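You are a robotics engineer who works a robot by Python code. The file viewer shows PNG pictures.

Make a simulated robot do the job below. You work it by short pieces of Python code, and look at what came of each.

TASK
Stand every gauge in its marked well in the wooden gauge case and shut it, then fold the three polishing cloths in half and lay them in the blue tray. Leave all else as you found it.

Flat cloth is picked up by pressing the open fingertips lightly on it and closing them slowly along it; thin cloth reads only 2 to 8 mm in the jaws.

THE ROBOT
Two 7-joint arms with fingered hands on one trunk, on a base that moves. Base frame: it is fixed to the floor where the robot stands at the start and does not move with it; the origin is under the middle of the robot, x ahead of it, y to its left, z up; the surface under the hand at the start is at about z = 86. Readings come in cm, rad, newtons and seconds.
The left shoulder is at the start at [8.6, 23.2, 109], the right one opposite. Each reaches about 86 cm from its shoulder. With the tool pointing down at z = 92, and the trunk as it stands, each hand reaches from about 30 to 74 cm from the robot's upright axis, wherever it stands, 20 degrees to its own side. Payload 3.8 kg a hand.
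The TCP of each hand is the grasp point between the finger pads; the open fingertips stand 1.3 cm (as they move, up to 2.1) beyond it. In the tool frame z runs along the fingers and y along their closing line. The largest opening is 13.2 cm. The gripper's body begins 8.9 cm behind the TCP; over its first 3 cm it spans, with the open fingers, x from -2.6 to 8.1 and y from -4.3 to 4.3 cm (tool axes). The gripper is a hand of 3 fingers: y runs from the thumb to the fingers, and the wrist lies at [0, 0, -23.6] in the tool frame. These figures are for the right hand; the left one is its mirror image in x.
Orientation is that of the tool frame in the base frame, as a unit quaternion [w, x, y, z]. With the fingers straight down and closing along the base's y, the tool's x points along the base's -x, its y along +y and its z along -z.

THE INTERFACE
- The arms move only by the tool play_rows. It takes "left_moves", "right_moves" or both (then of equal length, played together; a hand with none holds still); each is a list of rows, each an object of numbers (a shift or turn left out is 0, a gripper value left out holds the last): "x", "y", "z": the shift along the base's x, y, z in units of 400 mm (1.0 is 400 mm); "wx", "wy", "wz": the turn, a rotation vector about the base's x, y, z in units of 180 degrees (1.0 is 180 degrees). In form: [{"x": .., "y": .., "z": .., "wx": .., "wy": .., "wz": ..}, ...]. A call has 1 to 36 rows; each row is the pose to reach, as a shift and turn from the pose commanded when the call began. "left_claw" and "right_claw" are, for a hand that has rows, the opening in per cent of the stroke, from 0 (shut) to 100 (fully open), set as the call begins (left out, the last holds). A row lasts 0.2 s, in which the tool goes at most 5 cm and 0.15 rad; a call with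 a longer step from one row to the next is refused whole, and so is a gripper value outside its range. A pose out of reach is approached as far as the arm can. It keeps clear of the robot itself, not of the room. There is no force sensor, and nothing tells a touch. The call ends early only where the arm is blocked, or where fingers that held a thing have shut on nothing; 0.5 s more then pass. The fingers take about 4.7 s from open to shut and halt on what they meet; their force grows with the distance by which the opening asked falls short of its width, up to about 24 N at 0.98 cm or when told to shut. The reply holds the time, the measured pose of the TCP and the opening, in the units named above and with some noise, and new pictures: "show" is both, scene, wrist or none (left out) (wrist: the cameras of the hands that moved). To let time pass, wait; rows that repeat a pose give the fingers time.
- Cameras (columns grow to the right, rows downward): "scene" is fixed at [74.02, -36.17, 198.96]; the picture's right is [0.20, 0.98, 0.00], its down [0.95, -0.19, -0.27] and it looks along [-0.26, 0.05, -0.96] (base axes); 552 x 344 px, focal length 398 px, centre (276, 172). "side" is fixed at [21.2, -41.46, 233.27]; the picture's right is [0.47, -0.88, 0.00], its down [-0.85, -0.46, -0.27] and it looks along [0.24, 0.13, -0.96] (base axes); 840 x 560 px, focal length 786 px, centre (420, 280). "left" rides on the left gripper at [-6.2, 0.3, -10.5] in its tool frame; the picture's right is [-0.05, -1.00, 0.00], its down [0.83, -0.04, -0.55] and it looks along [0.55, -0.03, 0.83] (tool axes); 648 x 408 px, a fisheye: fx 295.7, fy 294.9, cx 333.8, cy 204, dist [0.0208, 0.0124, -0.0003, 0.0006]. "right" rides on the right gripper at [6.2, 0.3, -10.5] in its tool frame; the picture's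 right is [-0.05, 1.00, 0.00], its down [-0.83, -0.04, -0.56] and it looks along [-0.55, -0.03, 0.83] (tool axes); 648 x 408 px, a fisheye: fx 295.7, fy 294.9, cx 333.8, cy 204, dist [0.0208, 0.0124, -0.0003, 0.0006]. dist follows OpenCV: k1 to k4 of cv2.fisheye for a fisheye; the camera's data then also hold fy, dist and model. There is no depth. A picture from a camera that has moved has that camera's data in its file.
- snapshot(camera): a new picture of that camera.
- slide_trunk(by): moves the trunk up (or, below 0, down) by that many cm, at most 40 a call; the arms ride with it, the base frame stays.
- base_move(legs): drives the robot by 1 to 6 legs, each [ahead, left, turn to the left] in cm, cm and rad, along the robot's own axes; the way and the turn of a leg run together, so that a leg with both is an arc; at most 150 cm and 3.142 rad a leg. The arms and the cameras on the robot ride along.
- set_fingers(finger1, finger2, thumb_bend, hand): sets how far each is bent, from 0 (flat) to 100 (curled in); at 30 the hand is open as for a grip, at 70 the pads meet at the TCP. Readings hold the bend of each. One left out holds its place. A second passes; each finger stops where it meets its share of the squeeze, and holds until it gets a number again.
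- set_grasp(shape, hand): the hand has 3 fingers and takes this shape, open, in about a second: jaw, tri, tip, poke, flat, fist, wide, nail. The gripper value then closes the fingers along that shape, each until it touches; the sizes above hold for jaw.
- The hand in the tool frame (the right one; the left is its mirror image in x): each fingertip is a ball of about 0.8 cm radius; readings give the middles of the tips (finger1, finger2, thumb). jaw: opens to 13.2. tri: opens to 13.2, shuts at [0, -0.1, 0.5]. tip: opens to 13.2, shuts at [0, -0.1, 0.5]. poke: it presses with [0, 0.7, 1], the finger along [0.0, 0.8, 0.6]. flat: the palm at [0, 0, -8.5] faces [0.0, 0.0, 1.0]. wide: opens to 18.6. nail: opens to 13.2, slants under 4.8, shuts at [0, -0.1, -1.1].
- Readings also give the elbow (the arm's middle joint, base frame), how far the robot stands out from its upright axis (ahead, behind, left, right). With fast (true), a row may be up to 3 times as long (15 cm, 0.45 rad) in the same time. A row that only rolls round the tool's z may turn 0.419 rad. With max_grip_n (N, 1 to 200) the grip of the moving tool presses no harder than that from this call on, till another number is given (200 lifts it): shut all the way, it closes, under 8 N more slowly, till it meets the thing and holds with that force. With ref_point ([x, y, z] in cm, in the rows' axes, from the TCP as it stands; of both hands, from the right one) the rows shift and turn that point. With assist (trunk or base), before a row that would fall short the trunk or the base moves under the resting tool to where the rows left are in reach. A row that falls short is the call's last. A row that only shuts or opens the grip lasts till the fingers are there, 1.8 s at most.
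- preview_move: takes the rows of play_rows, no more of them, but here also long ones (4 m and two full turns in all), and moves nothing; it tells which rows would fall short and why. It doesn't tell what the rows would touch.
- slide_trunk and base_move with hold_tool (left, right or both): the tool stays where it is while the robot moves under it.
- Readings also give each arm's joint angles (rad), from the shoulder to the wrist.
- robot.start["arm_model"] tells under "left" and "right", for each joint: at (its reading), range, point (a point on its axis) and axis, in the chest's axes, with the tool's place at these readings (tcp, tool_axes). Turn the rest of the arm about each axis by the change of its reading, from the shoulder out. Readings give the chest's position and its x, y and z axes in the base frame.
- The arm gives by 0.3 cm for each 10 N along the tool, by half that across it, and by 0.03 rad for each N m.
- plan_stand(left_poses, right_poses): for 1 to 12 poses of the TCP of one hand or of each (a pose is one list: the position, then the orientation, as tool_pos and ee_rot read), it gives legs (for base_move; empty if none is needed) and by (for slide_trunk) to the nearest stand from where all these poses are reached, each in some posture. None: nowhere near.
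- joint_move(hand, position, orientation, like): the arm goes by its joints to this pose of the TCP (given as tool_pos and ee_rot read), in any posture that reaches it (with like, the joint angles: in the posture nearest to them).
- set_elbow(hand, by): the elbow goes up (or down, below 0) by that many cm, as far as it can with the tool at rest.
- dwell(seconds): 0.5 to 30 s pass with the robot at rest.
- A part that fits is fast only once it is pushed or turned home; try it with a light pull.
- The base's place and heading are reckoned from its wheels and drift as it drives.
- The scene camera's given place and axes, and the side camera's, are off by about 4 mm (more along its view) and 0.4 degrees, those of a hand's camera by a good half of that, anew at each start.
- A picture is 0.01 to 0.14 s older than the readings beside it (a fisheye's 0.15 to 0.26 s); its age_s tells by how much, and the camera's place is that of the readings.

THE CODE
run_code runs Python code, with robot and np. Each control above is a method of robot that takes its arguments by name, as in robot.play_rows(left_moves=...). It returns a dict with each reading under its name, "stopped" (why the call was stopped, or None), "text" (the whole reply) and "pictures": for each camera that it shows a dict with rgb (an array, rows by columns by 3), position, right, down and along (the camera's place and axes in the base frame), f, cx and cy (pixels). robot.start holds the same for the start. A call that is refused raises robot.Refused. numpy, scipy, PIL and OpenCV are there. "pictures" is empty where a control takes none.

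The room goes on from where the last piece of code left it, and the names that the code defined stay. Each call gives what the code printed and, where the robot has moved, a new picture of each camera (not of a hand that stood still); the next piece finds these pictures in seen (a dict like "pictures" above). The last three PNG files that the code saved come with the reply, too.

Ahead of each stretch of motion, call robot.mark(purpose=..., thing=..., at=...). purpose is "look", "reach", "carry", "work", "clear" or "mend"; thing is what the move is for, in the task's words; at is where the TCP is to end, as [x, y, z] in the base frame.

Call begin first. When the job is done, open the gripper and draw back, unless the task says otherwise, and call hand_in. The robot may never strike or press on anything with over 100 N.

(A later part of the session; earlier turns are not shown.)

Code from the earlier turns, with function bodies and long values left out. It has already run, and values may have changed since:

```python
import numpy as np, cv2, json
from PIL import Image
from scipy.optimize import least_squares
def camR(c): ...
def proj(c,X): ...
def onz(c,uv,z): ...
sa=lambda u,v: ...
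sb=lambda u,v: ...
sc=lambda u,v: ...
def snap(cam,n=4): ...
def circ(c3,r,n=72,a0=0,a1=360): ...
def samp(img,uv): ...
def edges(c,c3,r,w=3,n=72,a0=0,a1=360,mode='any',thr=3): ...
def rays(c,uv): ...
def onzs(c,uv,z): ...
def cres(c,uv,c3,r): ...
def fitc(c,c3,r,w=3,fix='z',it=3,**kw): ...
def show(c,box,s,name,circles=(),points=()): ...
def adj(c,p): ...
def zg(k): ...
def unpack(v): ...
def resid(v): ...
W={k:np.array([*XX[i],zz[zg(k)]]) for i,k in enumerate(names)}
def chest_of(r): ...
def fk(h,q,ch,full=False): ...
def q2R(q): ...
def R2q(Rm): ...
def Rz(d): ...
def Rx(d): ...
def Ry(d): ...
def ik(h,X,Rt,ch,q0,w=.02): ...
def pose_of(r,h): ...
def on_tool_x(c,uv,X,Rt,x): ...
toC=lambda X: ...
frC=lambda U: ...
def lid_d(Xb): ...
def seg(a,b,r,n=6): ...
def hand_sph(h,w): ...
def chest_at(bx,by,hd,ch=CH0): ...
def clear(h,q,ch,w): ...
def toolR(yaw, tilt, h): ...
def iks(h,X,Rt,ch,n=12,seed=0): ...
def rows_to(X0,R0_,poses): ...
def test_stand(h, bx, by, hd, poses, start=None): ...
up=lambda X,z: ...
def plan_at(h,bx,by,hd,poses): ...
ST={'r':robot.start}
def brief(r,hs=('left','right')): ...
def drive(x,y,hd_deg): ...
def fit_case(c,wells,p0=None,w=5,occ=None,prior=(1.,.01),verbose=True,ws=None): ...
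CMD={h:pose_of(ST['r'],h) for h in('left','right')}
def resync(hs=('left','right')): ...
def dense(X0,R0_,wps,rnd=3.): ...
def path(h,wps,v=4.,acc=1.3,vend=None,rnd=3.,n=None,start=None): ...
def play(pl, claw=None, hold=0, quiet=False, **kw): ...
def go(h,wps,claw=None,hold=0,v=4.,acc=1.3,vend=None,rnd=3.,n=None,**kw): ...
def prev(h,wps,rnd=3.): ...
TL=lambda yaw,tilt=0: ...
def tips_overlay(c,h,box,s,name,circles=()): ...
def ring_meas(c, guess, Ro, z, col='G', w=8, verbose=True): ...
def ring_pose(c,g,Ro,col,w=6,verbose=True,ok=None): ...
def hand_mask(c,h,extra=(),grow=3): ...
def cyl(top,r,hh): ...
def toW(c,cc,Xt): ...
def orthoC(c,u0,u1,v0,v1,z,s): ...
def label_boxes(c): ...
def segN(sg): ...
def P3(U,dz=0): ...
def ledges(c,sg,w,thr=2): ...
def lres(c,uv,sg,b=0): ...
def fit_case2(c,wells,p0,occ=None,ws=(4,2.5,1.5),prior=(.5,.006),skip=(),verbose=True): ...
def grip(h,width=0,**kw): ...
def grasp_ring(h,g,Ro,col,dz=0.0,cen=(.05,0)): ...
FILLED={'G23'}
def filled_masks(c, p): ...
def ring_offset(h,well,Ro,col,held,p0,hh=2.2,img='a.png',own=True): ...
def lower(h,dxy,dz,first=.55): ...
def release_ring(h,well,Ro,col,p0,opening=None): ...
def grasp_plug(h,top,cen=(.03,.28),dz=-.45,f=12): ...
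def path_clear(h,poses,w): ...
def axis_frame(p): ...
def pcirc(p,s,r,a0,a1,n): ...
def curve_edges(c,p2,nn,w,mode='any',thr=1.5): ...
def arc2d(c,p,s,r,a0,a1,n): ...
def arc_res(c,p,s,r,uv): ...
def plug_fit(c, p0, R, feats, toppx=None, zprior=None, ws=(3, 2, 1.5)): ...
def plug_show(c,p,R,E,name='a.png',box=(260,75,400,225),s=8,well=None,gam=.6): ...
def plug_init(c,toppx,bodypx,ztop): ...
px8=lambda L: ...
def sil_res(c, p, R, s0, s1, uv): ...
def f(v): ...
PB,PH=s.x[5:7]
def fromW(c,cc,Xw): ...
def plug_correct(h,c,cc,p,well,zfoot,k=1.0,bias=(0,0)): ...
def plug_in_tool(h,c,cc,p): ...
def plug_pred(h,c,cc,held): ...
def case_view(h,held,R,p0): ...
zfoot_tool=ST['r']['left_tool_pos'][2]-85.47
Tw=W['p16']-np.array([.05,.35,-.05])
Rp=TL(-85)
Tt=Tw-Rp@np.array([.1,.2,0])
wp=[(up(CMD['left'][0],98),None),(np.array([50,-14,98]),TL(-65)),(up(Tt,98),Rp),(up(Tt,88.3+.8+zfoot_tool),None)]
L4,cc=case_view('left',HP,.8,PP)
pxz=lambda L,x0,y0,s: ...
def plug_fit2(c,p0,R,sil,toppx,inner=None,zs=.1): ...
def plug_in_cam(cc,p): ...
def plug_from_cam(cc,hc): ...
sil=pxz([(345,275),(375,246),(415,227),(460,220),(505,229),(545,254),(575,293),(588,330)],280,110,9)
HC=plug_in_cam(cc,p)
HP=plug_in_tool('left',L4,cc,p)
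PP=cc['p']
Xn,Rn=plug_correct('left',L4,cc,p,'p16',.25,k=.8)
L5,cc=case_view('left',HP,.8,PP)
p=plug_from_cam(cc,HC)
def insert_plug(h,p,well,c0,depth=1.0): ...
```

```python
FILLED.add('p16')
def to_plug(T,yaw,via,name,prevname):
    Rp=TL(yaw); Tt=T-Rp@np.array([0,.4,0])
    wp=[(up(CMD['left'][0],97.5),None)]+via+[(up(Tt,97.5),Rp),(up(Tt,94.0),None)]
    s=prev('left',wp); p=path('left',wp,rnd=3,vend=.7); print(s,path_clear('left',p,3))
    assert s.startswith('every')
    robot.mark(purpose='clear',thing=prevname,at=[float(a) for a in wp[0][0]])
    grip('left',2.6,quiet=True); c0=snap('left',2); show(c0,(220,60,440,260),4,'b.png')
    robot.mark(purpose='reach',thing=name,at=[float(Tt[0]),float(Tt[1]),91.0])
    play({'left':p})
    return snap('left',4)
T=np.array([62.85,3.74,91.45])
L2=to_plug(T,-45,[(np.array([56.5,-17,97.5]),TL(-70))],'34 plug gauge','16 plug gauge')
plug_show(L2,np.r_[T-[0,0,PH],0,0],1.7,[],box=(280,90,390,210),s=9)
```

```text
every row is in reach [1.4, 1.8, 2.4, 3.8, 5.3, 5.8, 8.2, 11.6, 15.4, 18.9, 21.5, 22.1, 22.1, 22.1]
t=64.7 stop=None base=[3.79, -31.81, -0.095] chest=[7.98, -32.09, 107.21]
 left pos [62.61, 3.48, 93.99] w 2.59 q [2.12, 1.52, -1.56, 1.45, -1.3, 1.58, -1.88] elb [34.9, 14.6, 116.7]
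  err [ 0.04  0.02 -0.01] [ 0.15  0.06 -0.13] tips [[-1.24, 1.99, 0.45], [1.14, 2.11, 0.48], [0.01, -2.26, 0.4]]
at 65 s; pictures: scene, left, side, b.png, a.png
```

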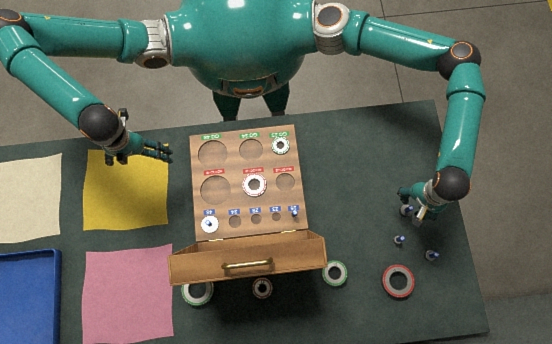

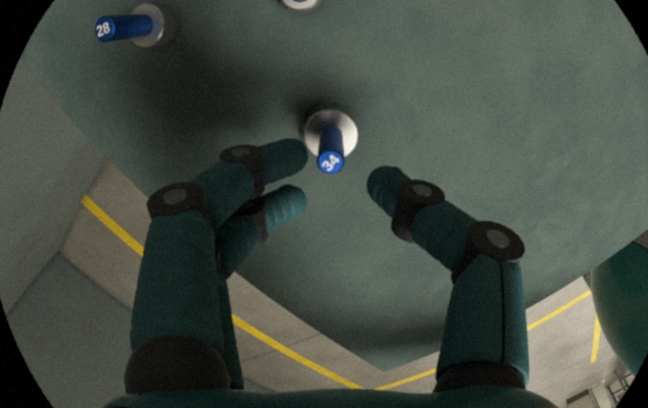

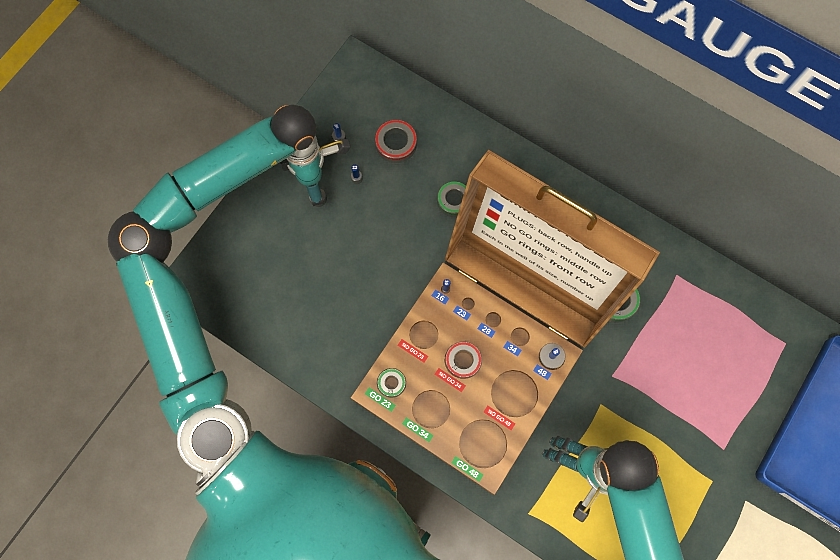

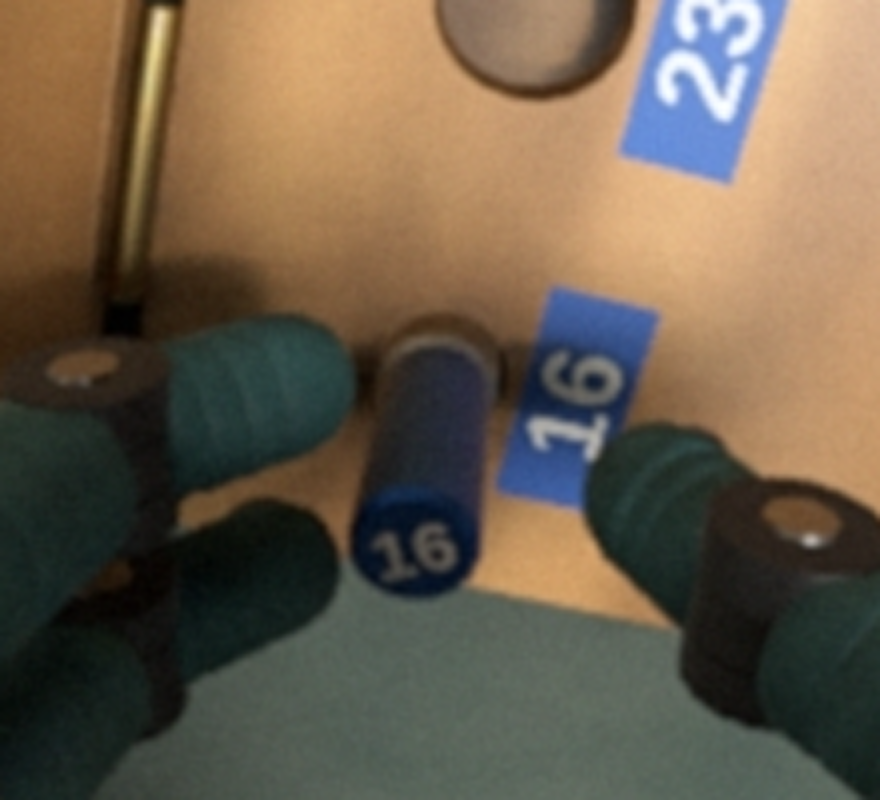

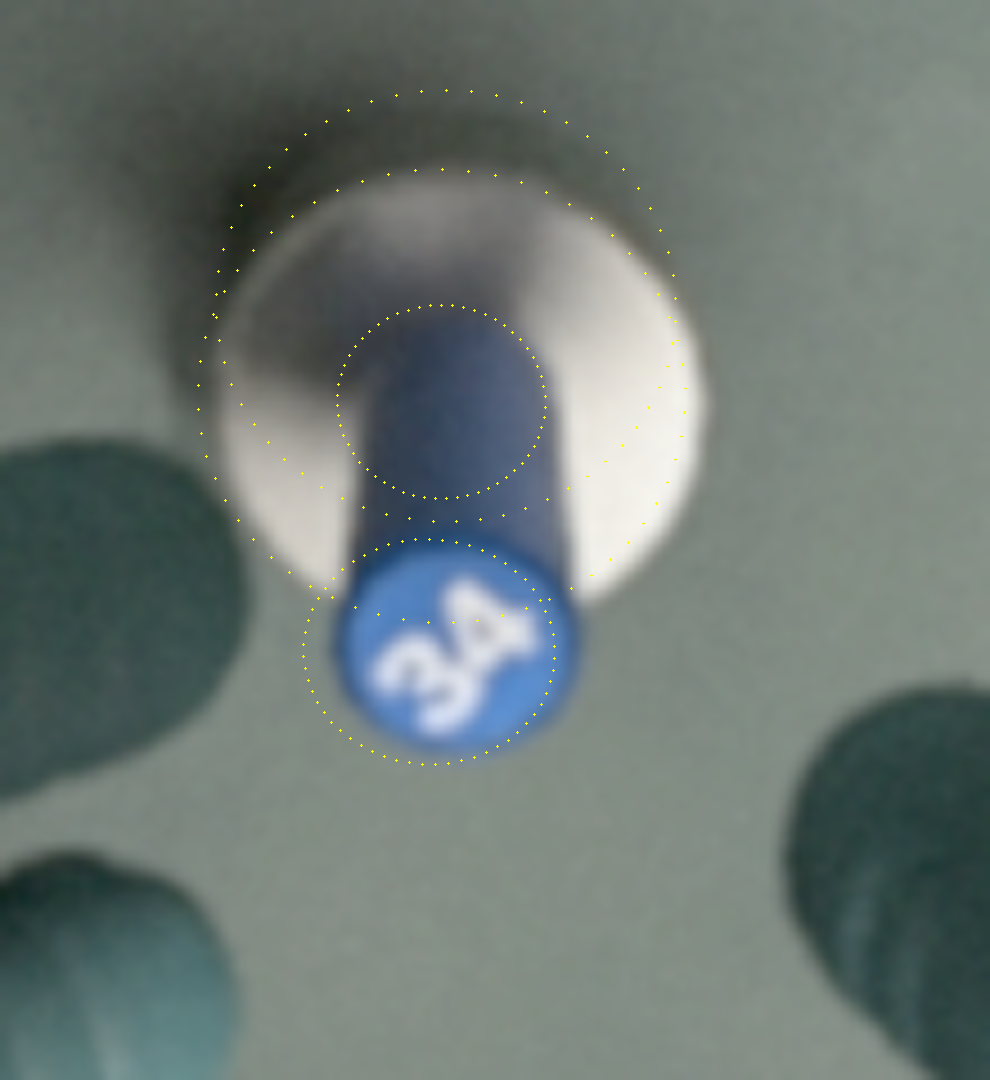

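```python
tp_,bp_=pxz([(457,648),(462,403)],280,90,9)
a=onz(L2,tp_,91.27); b=onz(L2,bp_,87.4); print(a,b)
top=np.r_[(a[:2]+b[:2])/2,91.3]
grasp_plug('left',top,cen=(0.0,.38),dz=-.4)
L3=snap('left',4); X,Rt=pose_of(ST['r'],'left')
plug_show(L3,np.r_[top-[0,0,PH-.1],0,0],1.7,[],box=(280,100,390,220),s=9)
```

```text
[62.72  3.66 91.27] [62.72  3.67 87.4 ]
t=67.6 stop=None base=[3.79, -31.81, -0.095] chest=[7.97, -32.09, 107.21]
 left pos [62.47, 3.41, 90.88] w 0.40 q [2.06, 1.52, -1.57, 1.49, -1.32, 1.51, -1.86] elb [34.9, 14.89, 115.71]
  err [ 0.04  0.02 -0.02] [ 0.15  0.06 -0.18] tips [[-1.2, 1.23, 0.5], [1.21, 0.84, 0.4], [0.09, -0.92, 0.49]]
at 68 s; pictures: scene, left, side, a.png
```

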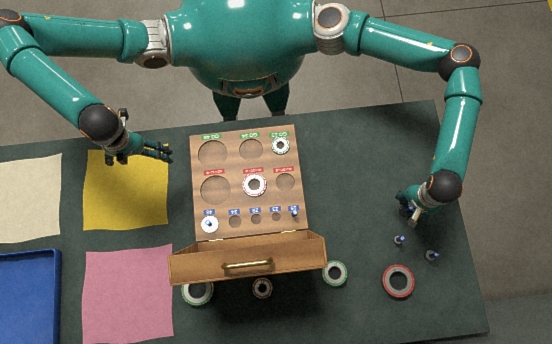

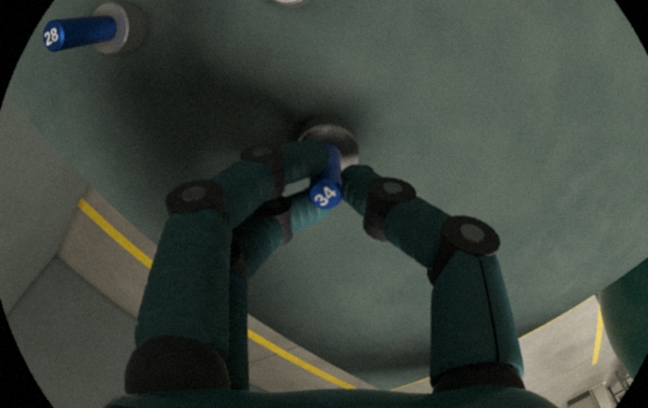

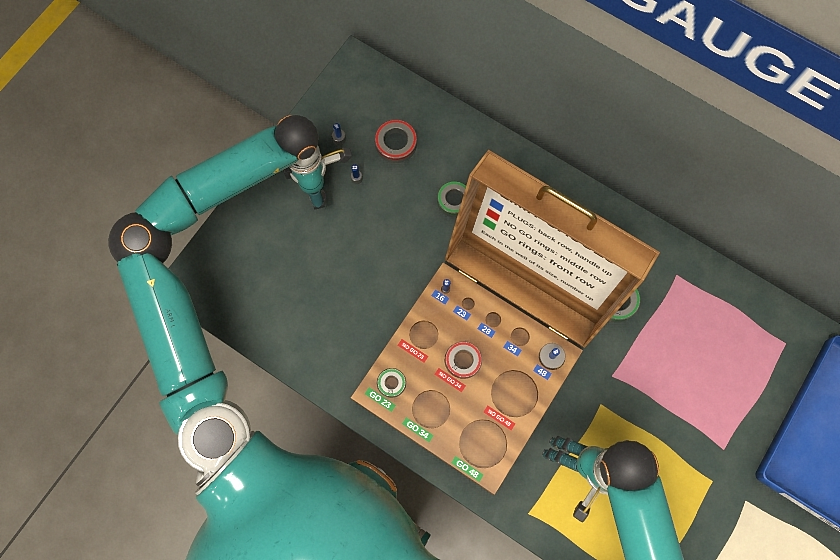

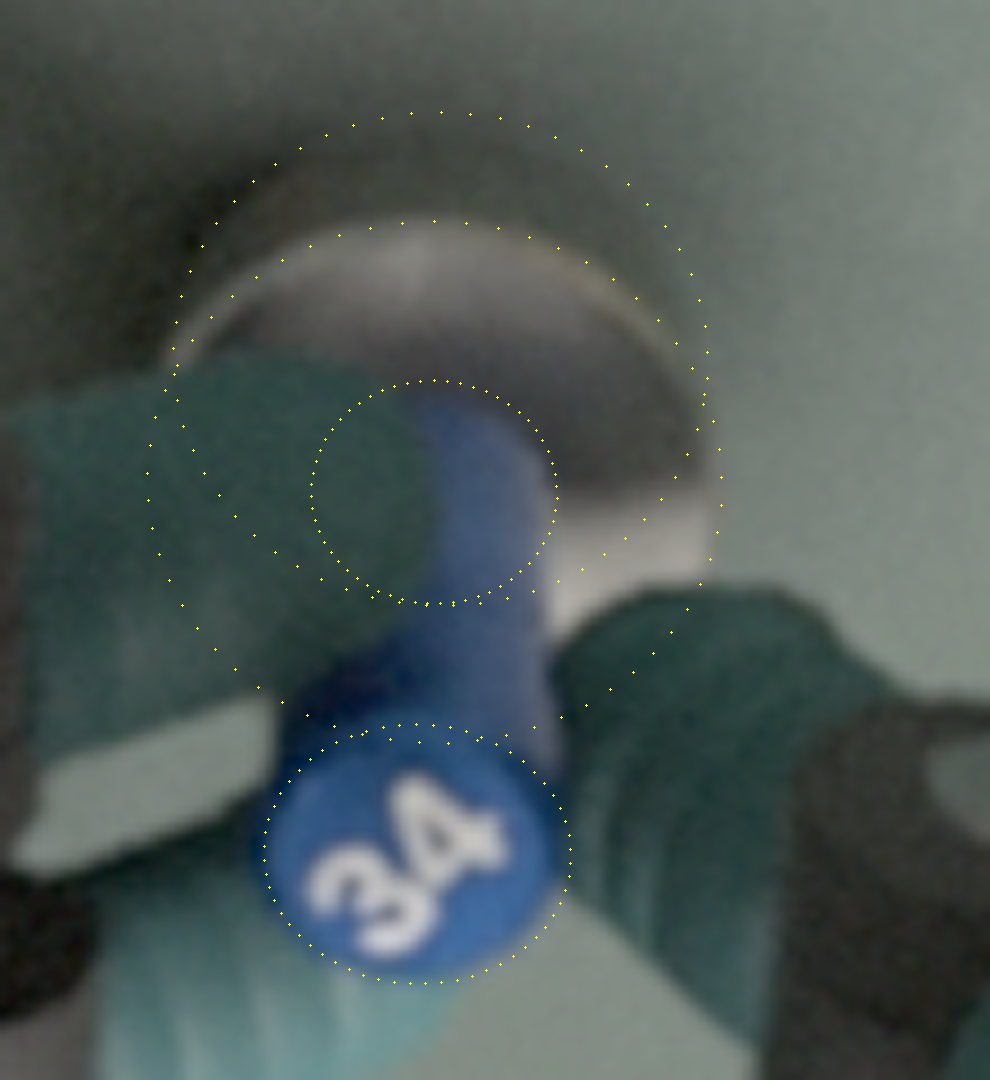

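```python
def carry_plug(well,R,via,off,name,yaw=-88):
    global HP
    zf=ST['r']['left_tool_pos'][2]-85.47
    Tw=W[well]-np.array(off); Rp=TL(yaw); Tt=Tw-Rp@np.array([.1,.25,0])
    wp=[(up(CMD['left'][0],97.5),None)]+via+[(up(Tt,97.5),Rp),(up(Tt,88.3+.7+zf),None)]
    s=prev('left',wp); p=path('left',wp,v=3.5,acc=.9,vend=.6,rnd=3); print(s,path_clear('left',p,.3)); assert s.startswith('every')
    robot.mark(purpose='carry',thing=name,at=[float(Tt[0]),float(Tt[1]),92.6])
    play({'left':p},hold=1)
    HP=(np.array([.1,.25,zf]),np.array([0,.5,zf-PH]))
    c,cc=case_view('left',HP,R,PP); p=plug_pred('left',c,cc,HP); print(p[:3]-W[well],np.degrees(p[3:]))
    plug_show(cc,p,R,[],box=(280,100,390,220),s=9,well=well); return c,cc,p
L4,cc,p=carry_plug('p34',1.7,[(np.array([52.5,-24,97.5]),TL(-70)),(np.array([52.5,-36,97.5]),TL(-80))],[.05,.25,-.05],'34 plug gauge')
```

```text
every row is in reach [22.1, 22.1, 22.0, 20.4, 17.0, 13.8, 10.8, 8.3, 6.6, 6.3, 7.3, 7.2, 7.1, 6.8, 6.5, 5.9, 4.4, 3.2, 2.3, 1.9, 1.7, 1.6]
t=72.5 stop=None base=[3.79, -31.81, -0.095] chest=[7.97, -32.1, 107.24]
 left pos [56.1, -44.44, 94.35] w 0.40 q [2.3, 0.46, -1.45, 1.17, -1.27, 1.57, -1.81] elb [45.19, -16.5, 117.01]
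  err [-0.02 -0.03 -0.06] [-0.16 -0.    0.11] tips [[-1.2, 1.23, 0.5], [1.2, 0.85, 0.49], [0.0, -0.79, 0.32]]
case fit d [0.12 0.28 0.02] deg [-0.42 -0.15 -0.25] b [-0.031, 0.012] n 685/701 rms 0.31
[ 0.12 -0.12  0.7 ] [0.29 2.27]
at 73 s; pictures: scene, left, side, a.png
```

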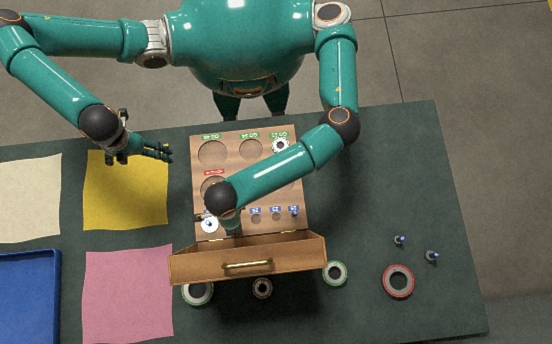

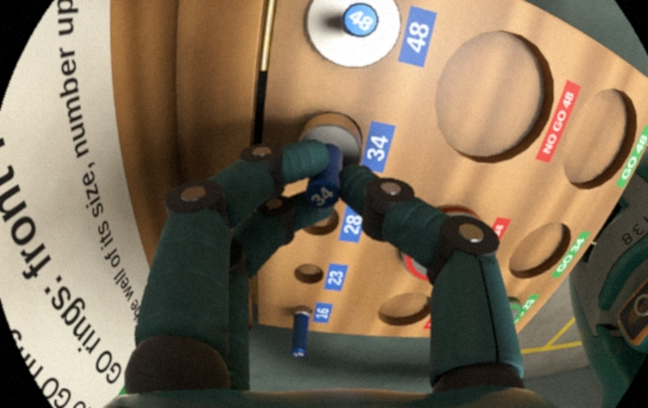

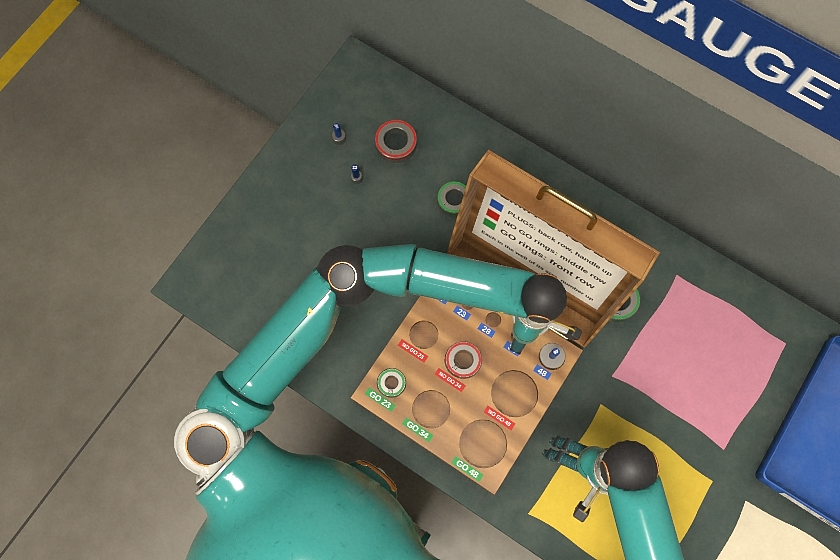

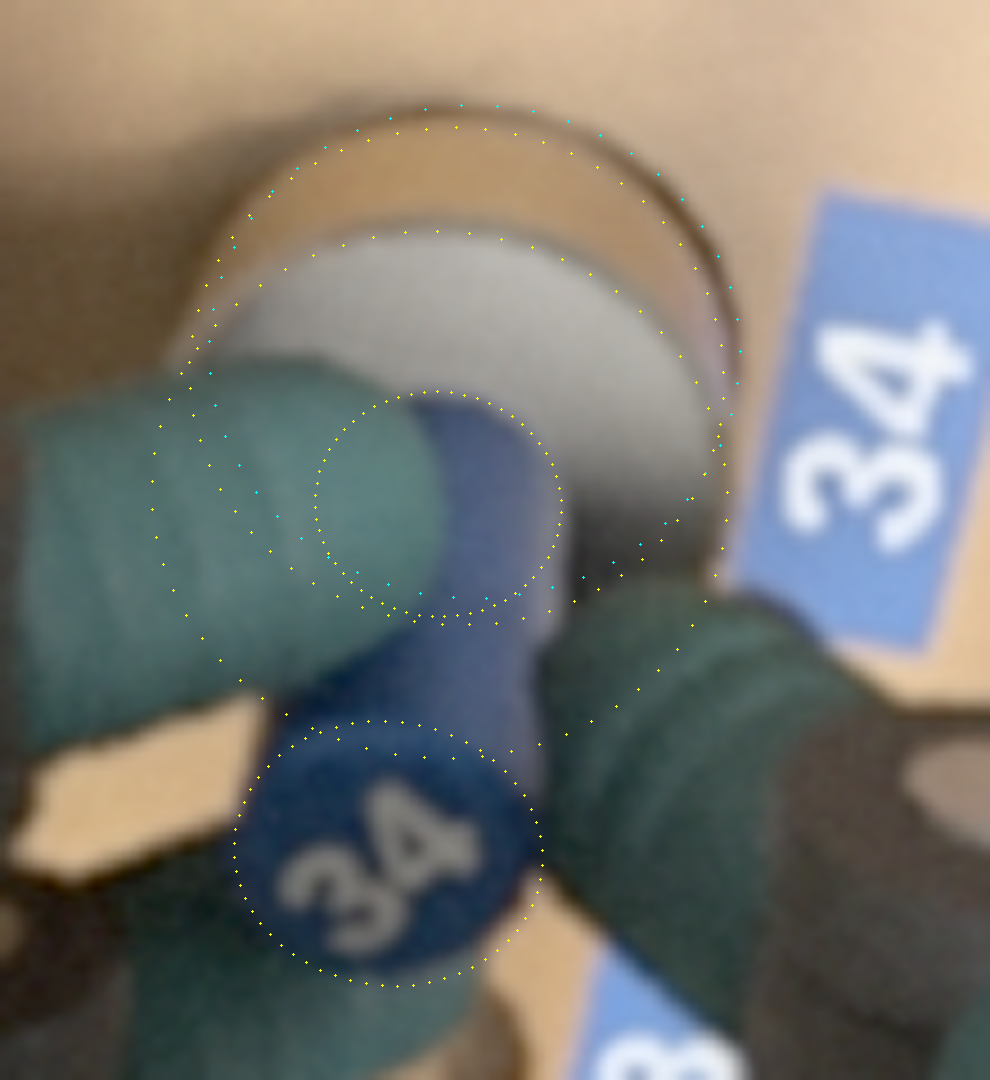

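```python
sil=pxz([(172,358),(200,292),(235,228),(295,165),(370,128),(450,117),(540,132),(620,172),(685,238),(722,320),(729,470),(724,550)],280,100,9)
inner=pxz([(240,310),(330,255),(435,236),(540,252),(630,305),(695,400)],280,100,9)
def finish_plug(h,c,cc,p,R,well,sil,toppx,inner=None,k=.8):
    global PP
    p=plug_fit2(cc,p,R,sil,toppx,inner); print(p[:3]-W[well])
    HC=plug_in_cam(cc,p); HP=plug_in_tool(h,c,cc,p); PP=cc['p']
    Xn,Rn=plug_correct(h,c,cc,p,well,.25,k=k)
    go(h,[(Xn,Rn)],v=.5,acc=.4,hold=1,quiet=True)
    c,cc=case_view(h,HP,R,PP); p=plug_from_cam(cc,HC); print(p[:3]-W[well],np.degrees(p[3:]))
    plug_show(cc,p,R,[],box=(280,100,390,220),s=7,well=well,name='b.png')
    if np.hypot(*(p[:2]-W[well][:2]))<.15: insert_plug(h,p,well,c); FILLED.add(well)
    return p
p=finish_plug('left',L4,cc,p,1.7,'p34',sil,pxz([(385,850)],280,100,9)[0],inner)
```

```text
res [-0.   0.  -0.1  0.2  0.3  0.2  0.1  0.2  0.3  0.5 -0.7 -0.3 -0.1  0.3 -0.5 -0.6 -0.6 -0.5 -0.1  0.  -0.4] tilt [-0.08  2.38]
[ 0.12 -0.17  0.65]
case fit d [ 0.06  0.31 -0.01] deg [-0.39 -0.14 -0.29] b [-0.029, 0.017] n 640/656 rms 0.31
[0.01 0.07 0.26] [0.17 0.78]
t=74.6 stop=None base=[3.79, -31.81, -0.095] chest=[7.97, -32.09, 107.24]
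 left pos [55.81, -44.32, 92.68] w 0.40 q [2.29, 0.47, -1.47, 1.23, -1.31, 1.53, -1.77] elb [45.42, -16.11, 116.5]
  err [ 0.   -0.01 -0.06] [-0.04  0.29  0.11] tips [[-1.2, 1.23, 0.5], [1.2, 0.85, 0.49], [0.0, -0.79, 0.32]]
at 75 s; pictures: scene, left, side, b.png, a.png
```

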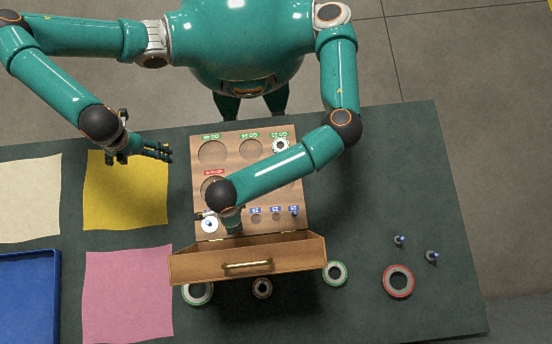

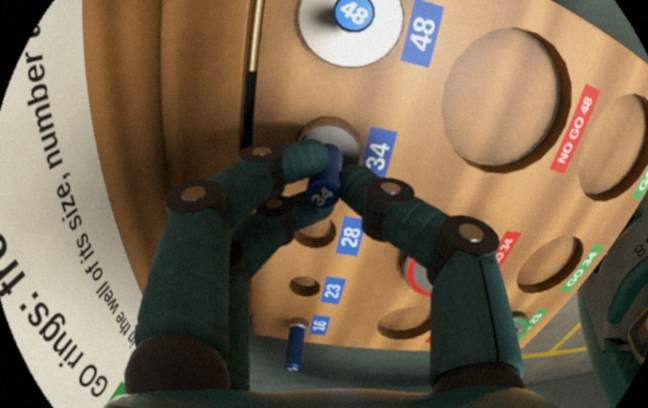

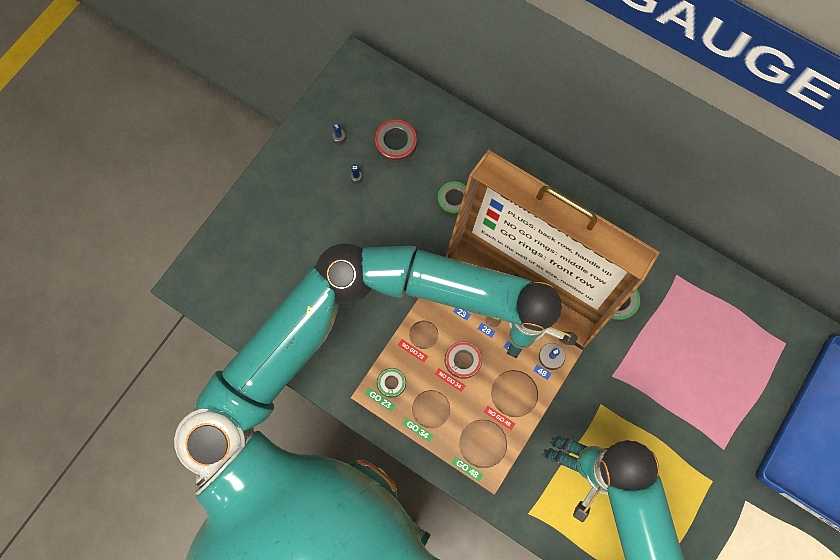

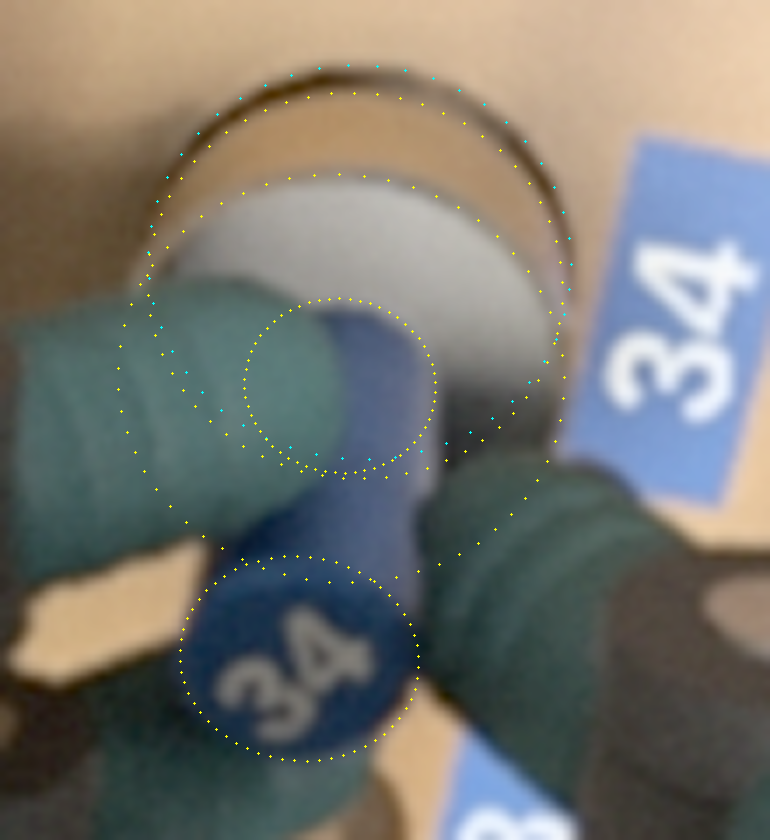

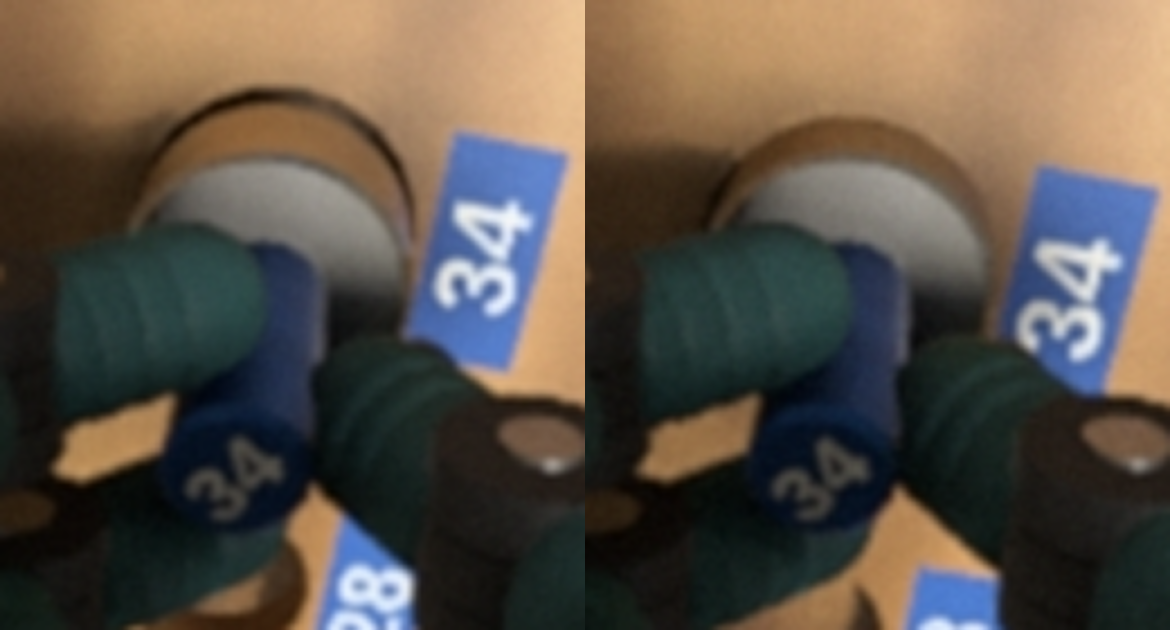

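```python
T=np.array([70.22,-.95,91.3])
L2=to_plug(T,-55,[(np.array([55,-20,97.5]),TL(-75))],'23 plug gauge','34 plug gauge')
plug_show(L2,np.r_[T-[0,0,PH],0,0],1.15,[],box=(280,90,390,210),s=9)
```

```text
every row is in reach [1.6, 2.0, 2.5, 2.9, 3.3, 3.8, 4.2, 5.1, 5.9, 4.2, 5.2, 8.1, 11.5, 14.5, 16.7, 17.2, 17.3, 17.3]
t=79.6 stop=None base=[3.79, -31.81, -0.095] chest=[7.97, -32.09, 107.23]
 left pos [69.9, -1.13, 94.01] w 2.58 q [2.1, 1.22, -1.51, 1.07, -1.33, 1.62, -2.13] elb [41.39, 7.81, 115.41]
  err [0.01 0.05 0.01] [-0.05 -0.1  -0.13] tips [[-1.24, 2.11, 0.43], [1.23, 2.07, 0.58], [0.04, -2.21, 0.43]]
at 80 s; pictures: scene, left, side, b.png, a.png
```

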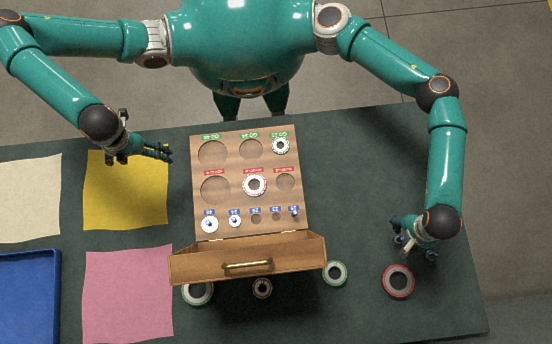

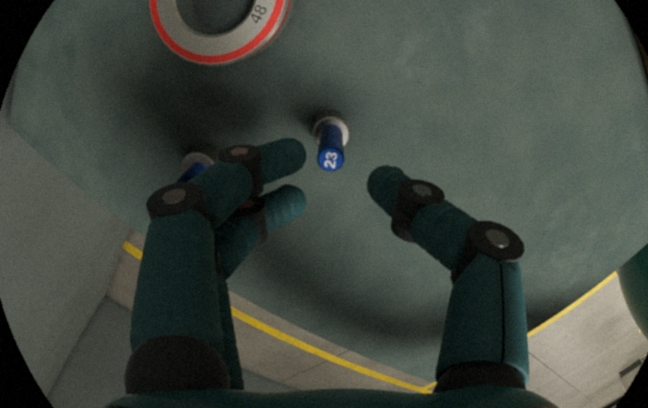

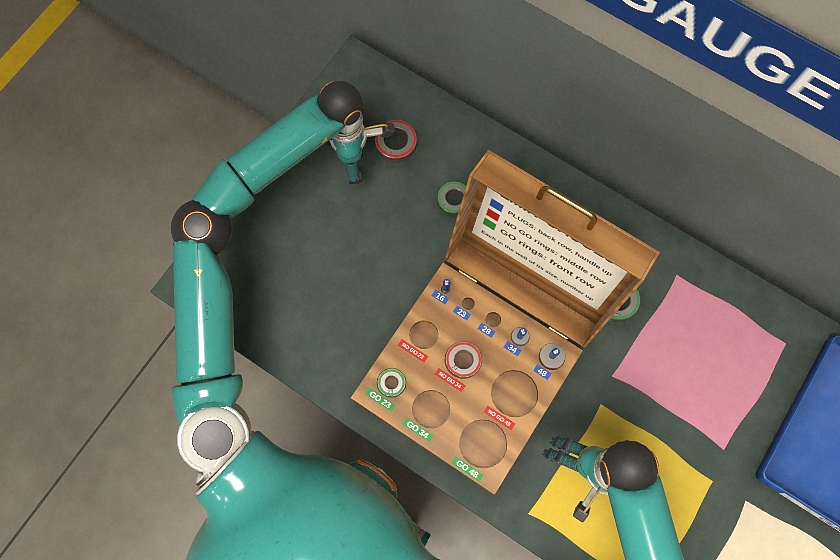

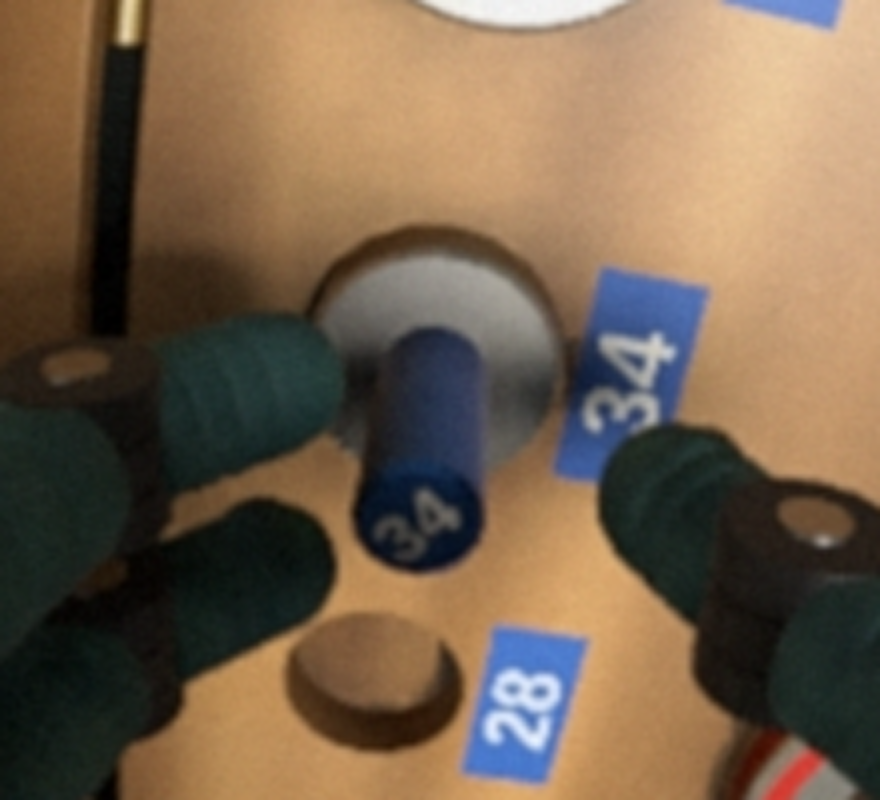

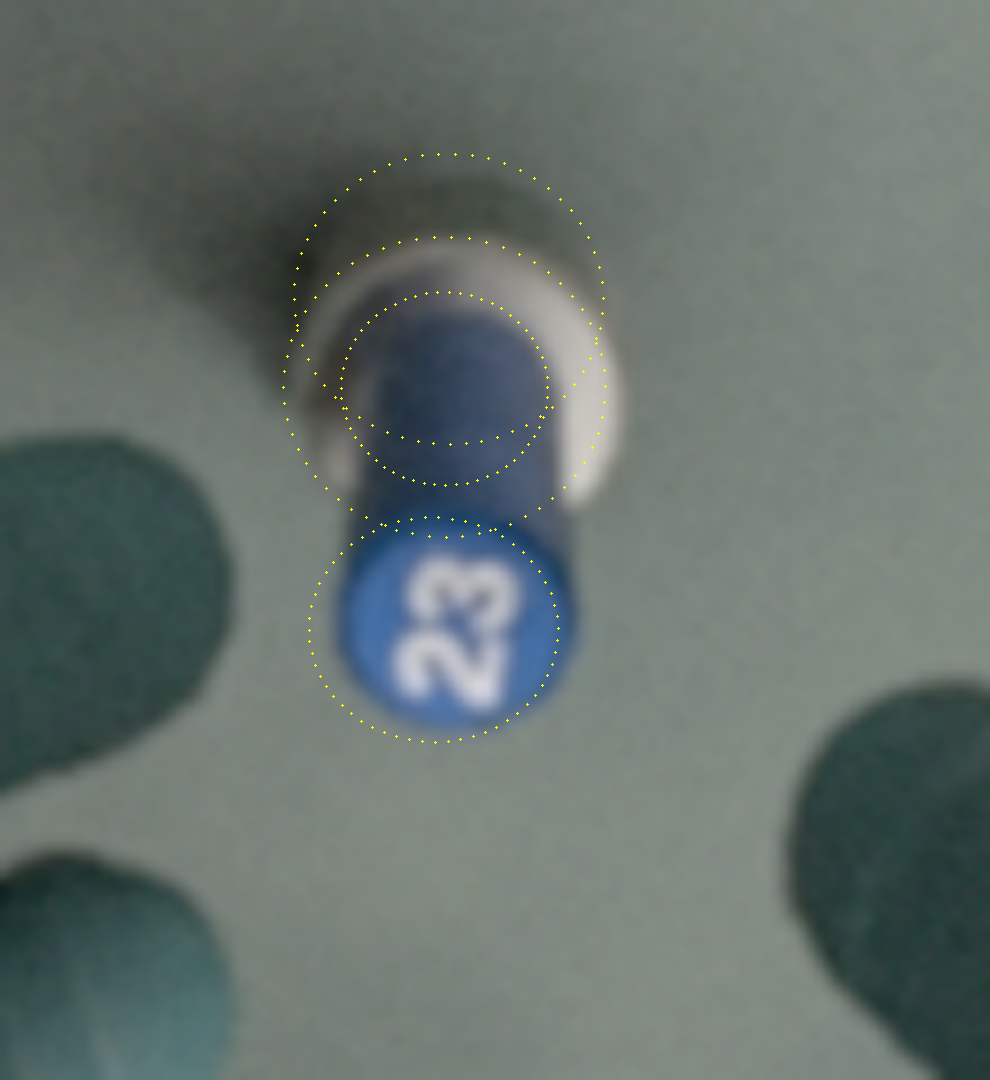

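```python
tp_,bp_=pxz([(457,628),(462,398)],280,90,9)
a=onz(L2,tp_,91.2); b=onz(L2,bp_,87.4); print(a,b)
top=np.r_[(a[:2]+b[:2])/2,91.25]
grasp_plug('left',top,cen=(0.02,.38),dz=-.4)
L3=snap('left',3); plug_show(L3,np.r_[top-[0,0,PH-.1],0,0],1.15,[],box=(280,100,390,220),s=7,name='b.png')
if .1<ST['r']['left_grip_width']<.9:
    L4,cc,p=carry_plug('p23',1.15,[(np.array([54,-21,98]),TL(-72)),(np.array([53,-29,98]),TL(-82))],[0,.3,-.03],'23 plug gauge')
```

```text
[70.11 -1.01 91.2 ] [70.09 -0.98 87.4 ]
t=82.7 stop=None base=[3.79, -31.81, -0.095] chest=[7.99, -32.11, 107.06]
 left pos [69.84, -1.29, 90.83] w 0.34 q [2.08, 1.23, -1.57, 1.11, -1.31, 1.54, -2.12] elb [41.3, 8.21, 114.49]
  err [ 0.04 -0.04 -0.02] [-0.   -0.26 -0.13] tips [[-1.26, 1.05, 0.45], [1.21, 0.89, 0.41], [-0.04, -0.97, 0.4]]
every row is in reach [17.2, 17.2, 17.1, 15.3, 12.3, 9.2, 6.3, 4.5, 4.5, 6.4, 6.5, 6.4, 6.1, 4.1, 2.5, 1.8, 1.6, 1.5]
t=86.7 stop=None base=[3.79, -31.81, -0.095] chest=[7.95, -32.1, 107.24]
 left pos [57.17, -32.96, 94.32] w 0.38 q [2.24, 0.81, -1.45, 1.5, -1.28, 1.56, -1.84] elb [45.61, -5.3, 117.51]
  err [ 0.03 -0.03 -0.04] [-0.16  0.16  0.11] tips [[-1.26, 1.05, 0.45], [1.17, 0.81, 0.51], [0.03, -0.84, 0.32]]
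case fit d [-0.02  0.32  0.06] deg [-0.19  0.03 -0.29] b [0.001, 0.01] n 364/381 rms 0.30
[ 0.02 -0.07  0.78] [0.52 2.6 ]
at 87 s; pictures: scene, left, side, b.png, a.png
```

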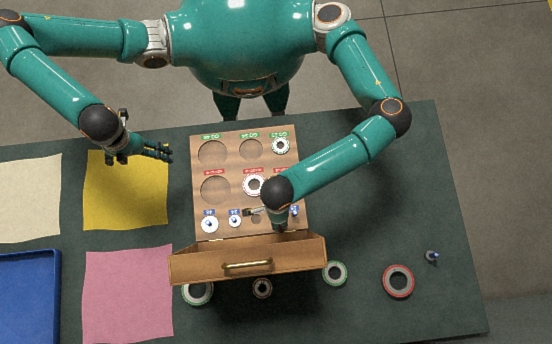

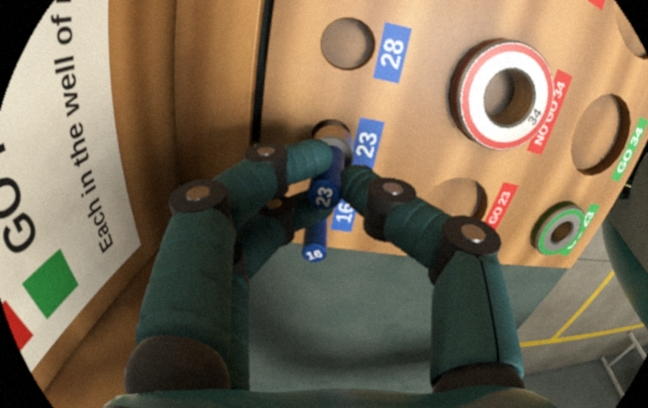

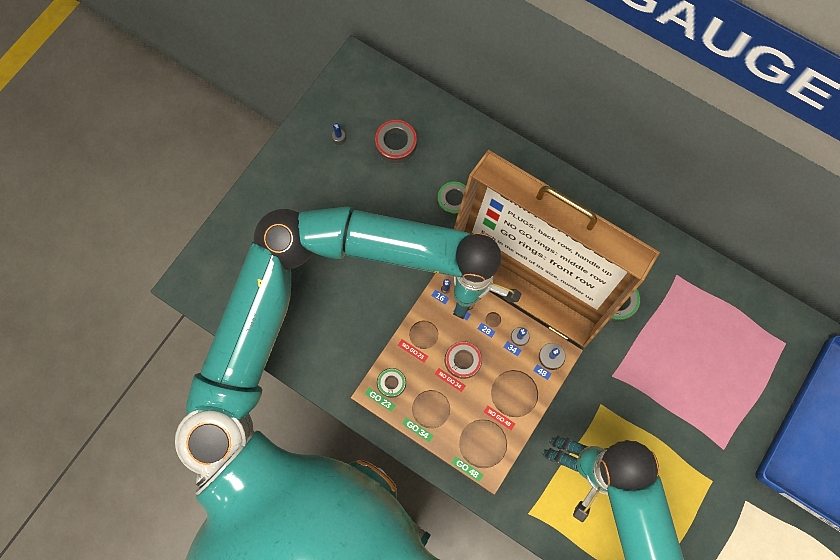

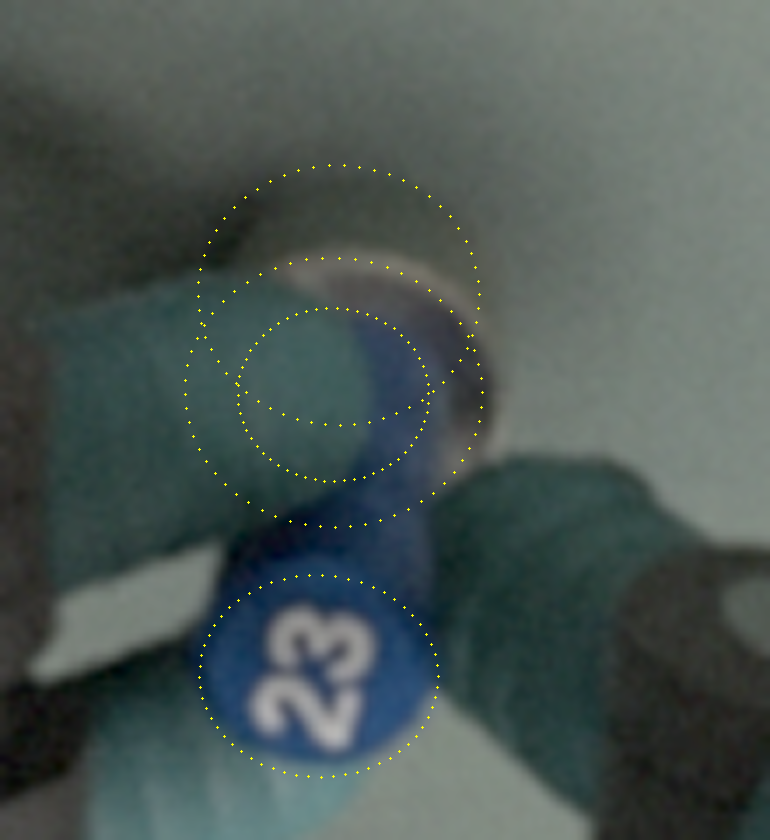

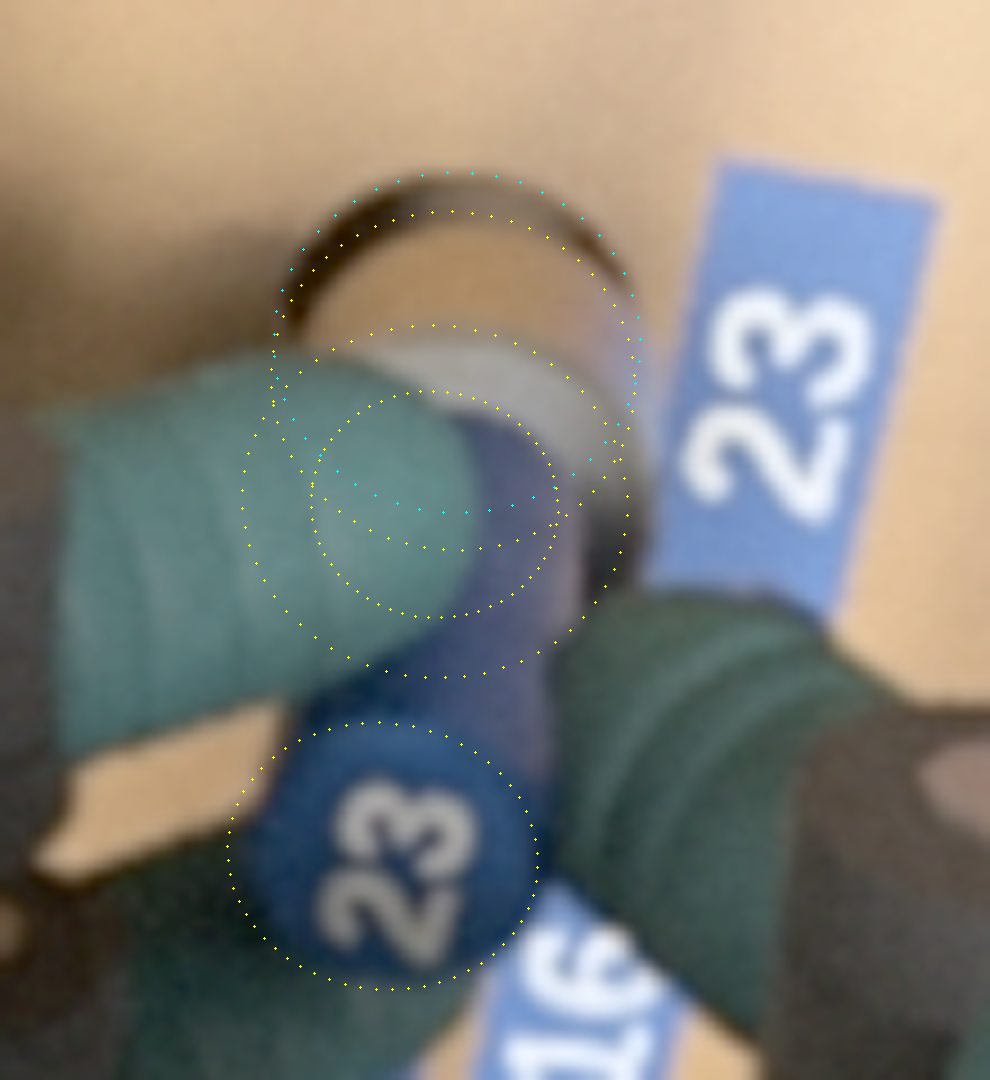

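```python
sil=pxz([(302,335),(330,280),(385,240),(450,222),(515,226),(575,250),(625,297),(655,370),(657,450),(650,530)],280,100,9)
inner=pxz([(400,352),(470,343),(540,362),(595,410),(625,470)],280,100,9)
p=finish_plug('left',L4,cc,p,1.15,'p23',sil,pxz([(397,857)],280,100,9)[0],inner)
```

```text
res [-0.2  0.3  0.1  0.1  0.1  0.3  0.4  0.4  0.3 -0.4 -0.1  0.2 -0.2 -0.7 -0.3 -0.  -0.4 -0.7] tilt [1.22 3.26]
[-0.11  0.    0.76]
case fit d [-0.1   0.25 -0.1 ] deg [ 0.22  0.17 -0.34] b [-0.0, 0.009] n 360/368 rms 0.31
[-0.04  0.04  0.17] [0.63 0.87]
t=88.9 stop=None base=[3.79, -31.81, -0.095] chest=[7.94, -32.1, 107.24]
 left pos [57.11, -32.92, 92.63] w 0.38 q [2.24, 0.83, -1.48, 1.57, -1.32, 1.48, -1.8] elb [45.6, -4.51, 117.19]
  err [ 0.07 -0.04 -0.05] [-0.28  0.32  0.02] tips [[-1.26, 1.05, 0.45], [1.17, 0.81, 0.51], [0.03, -0.84, 0.32]]
at 89 s; pictures: scene, left, side, b.png, a.png
```

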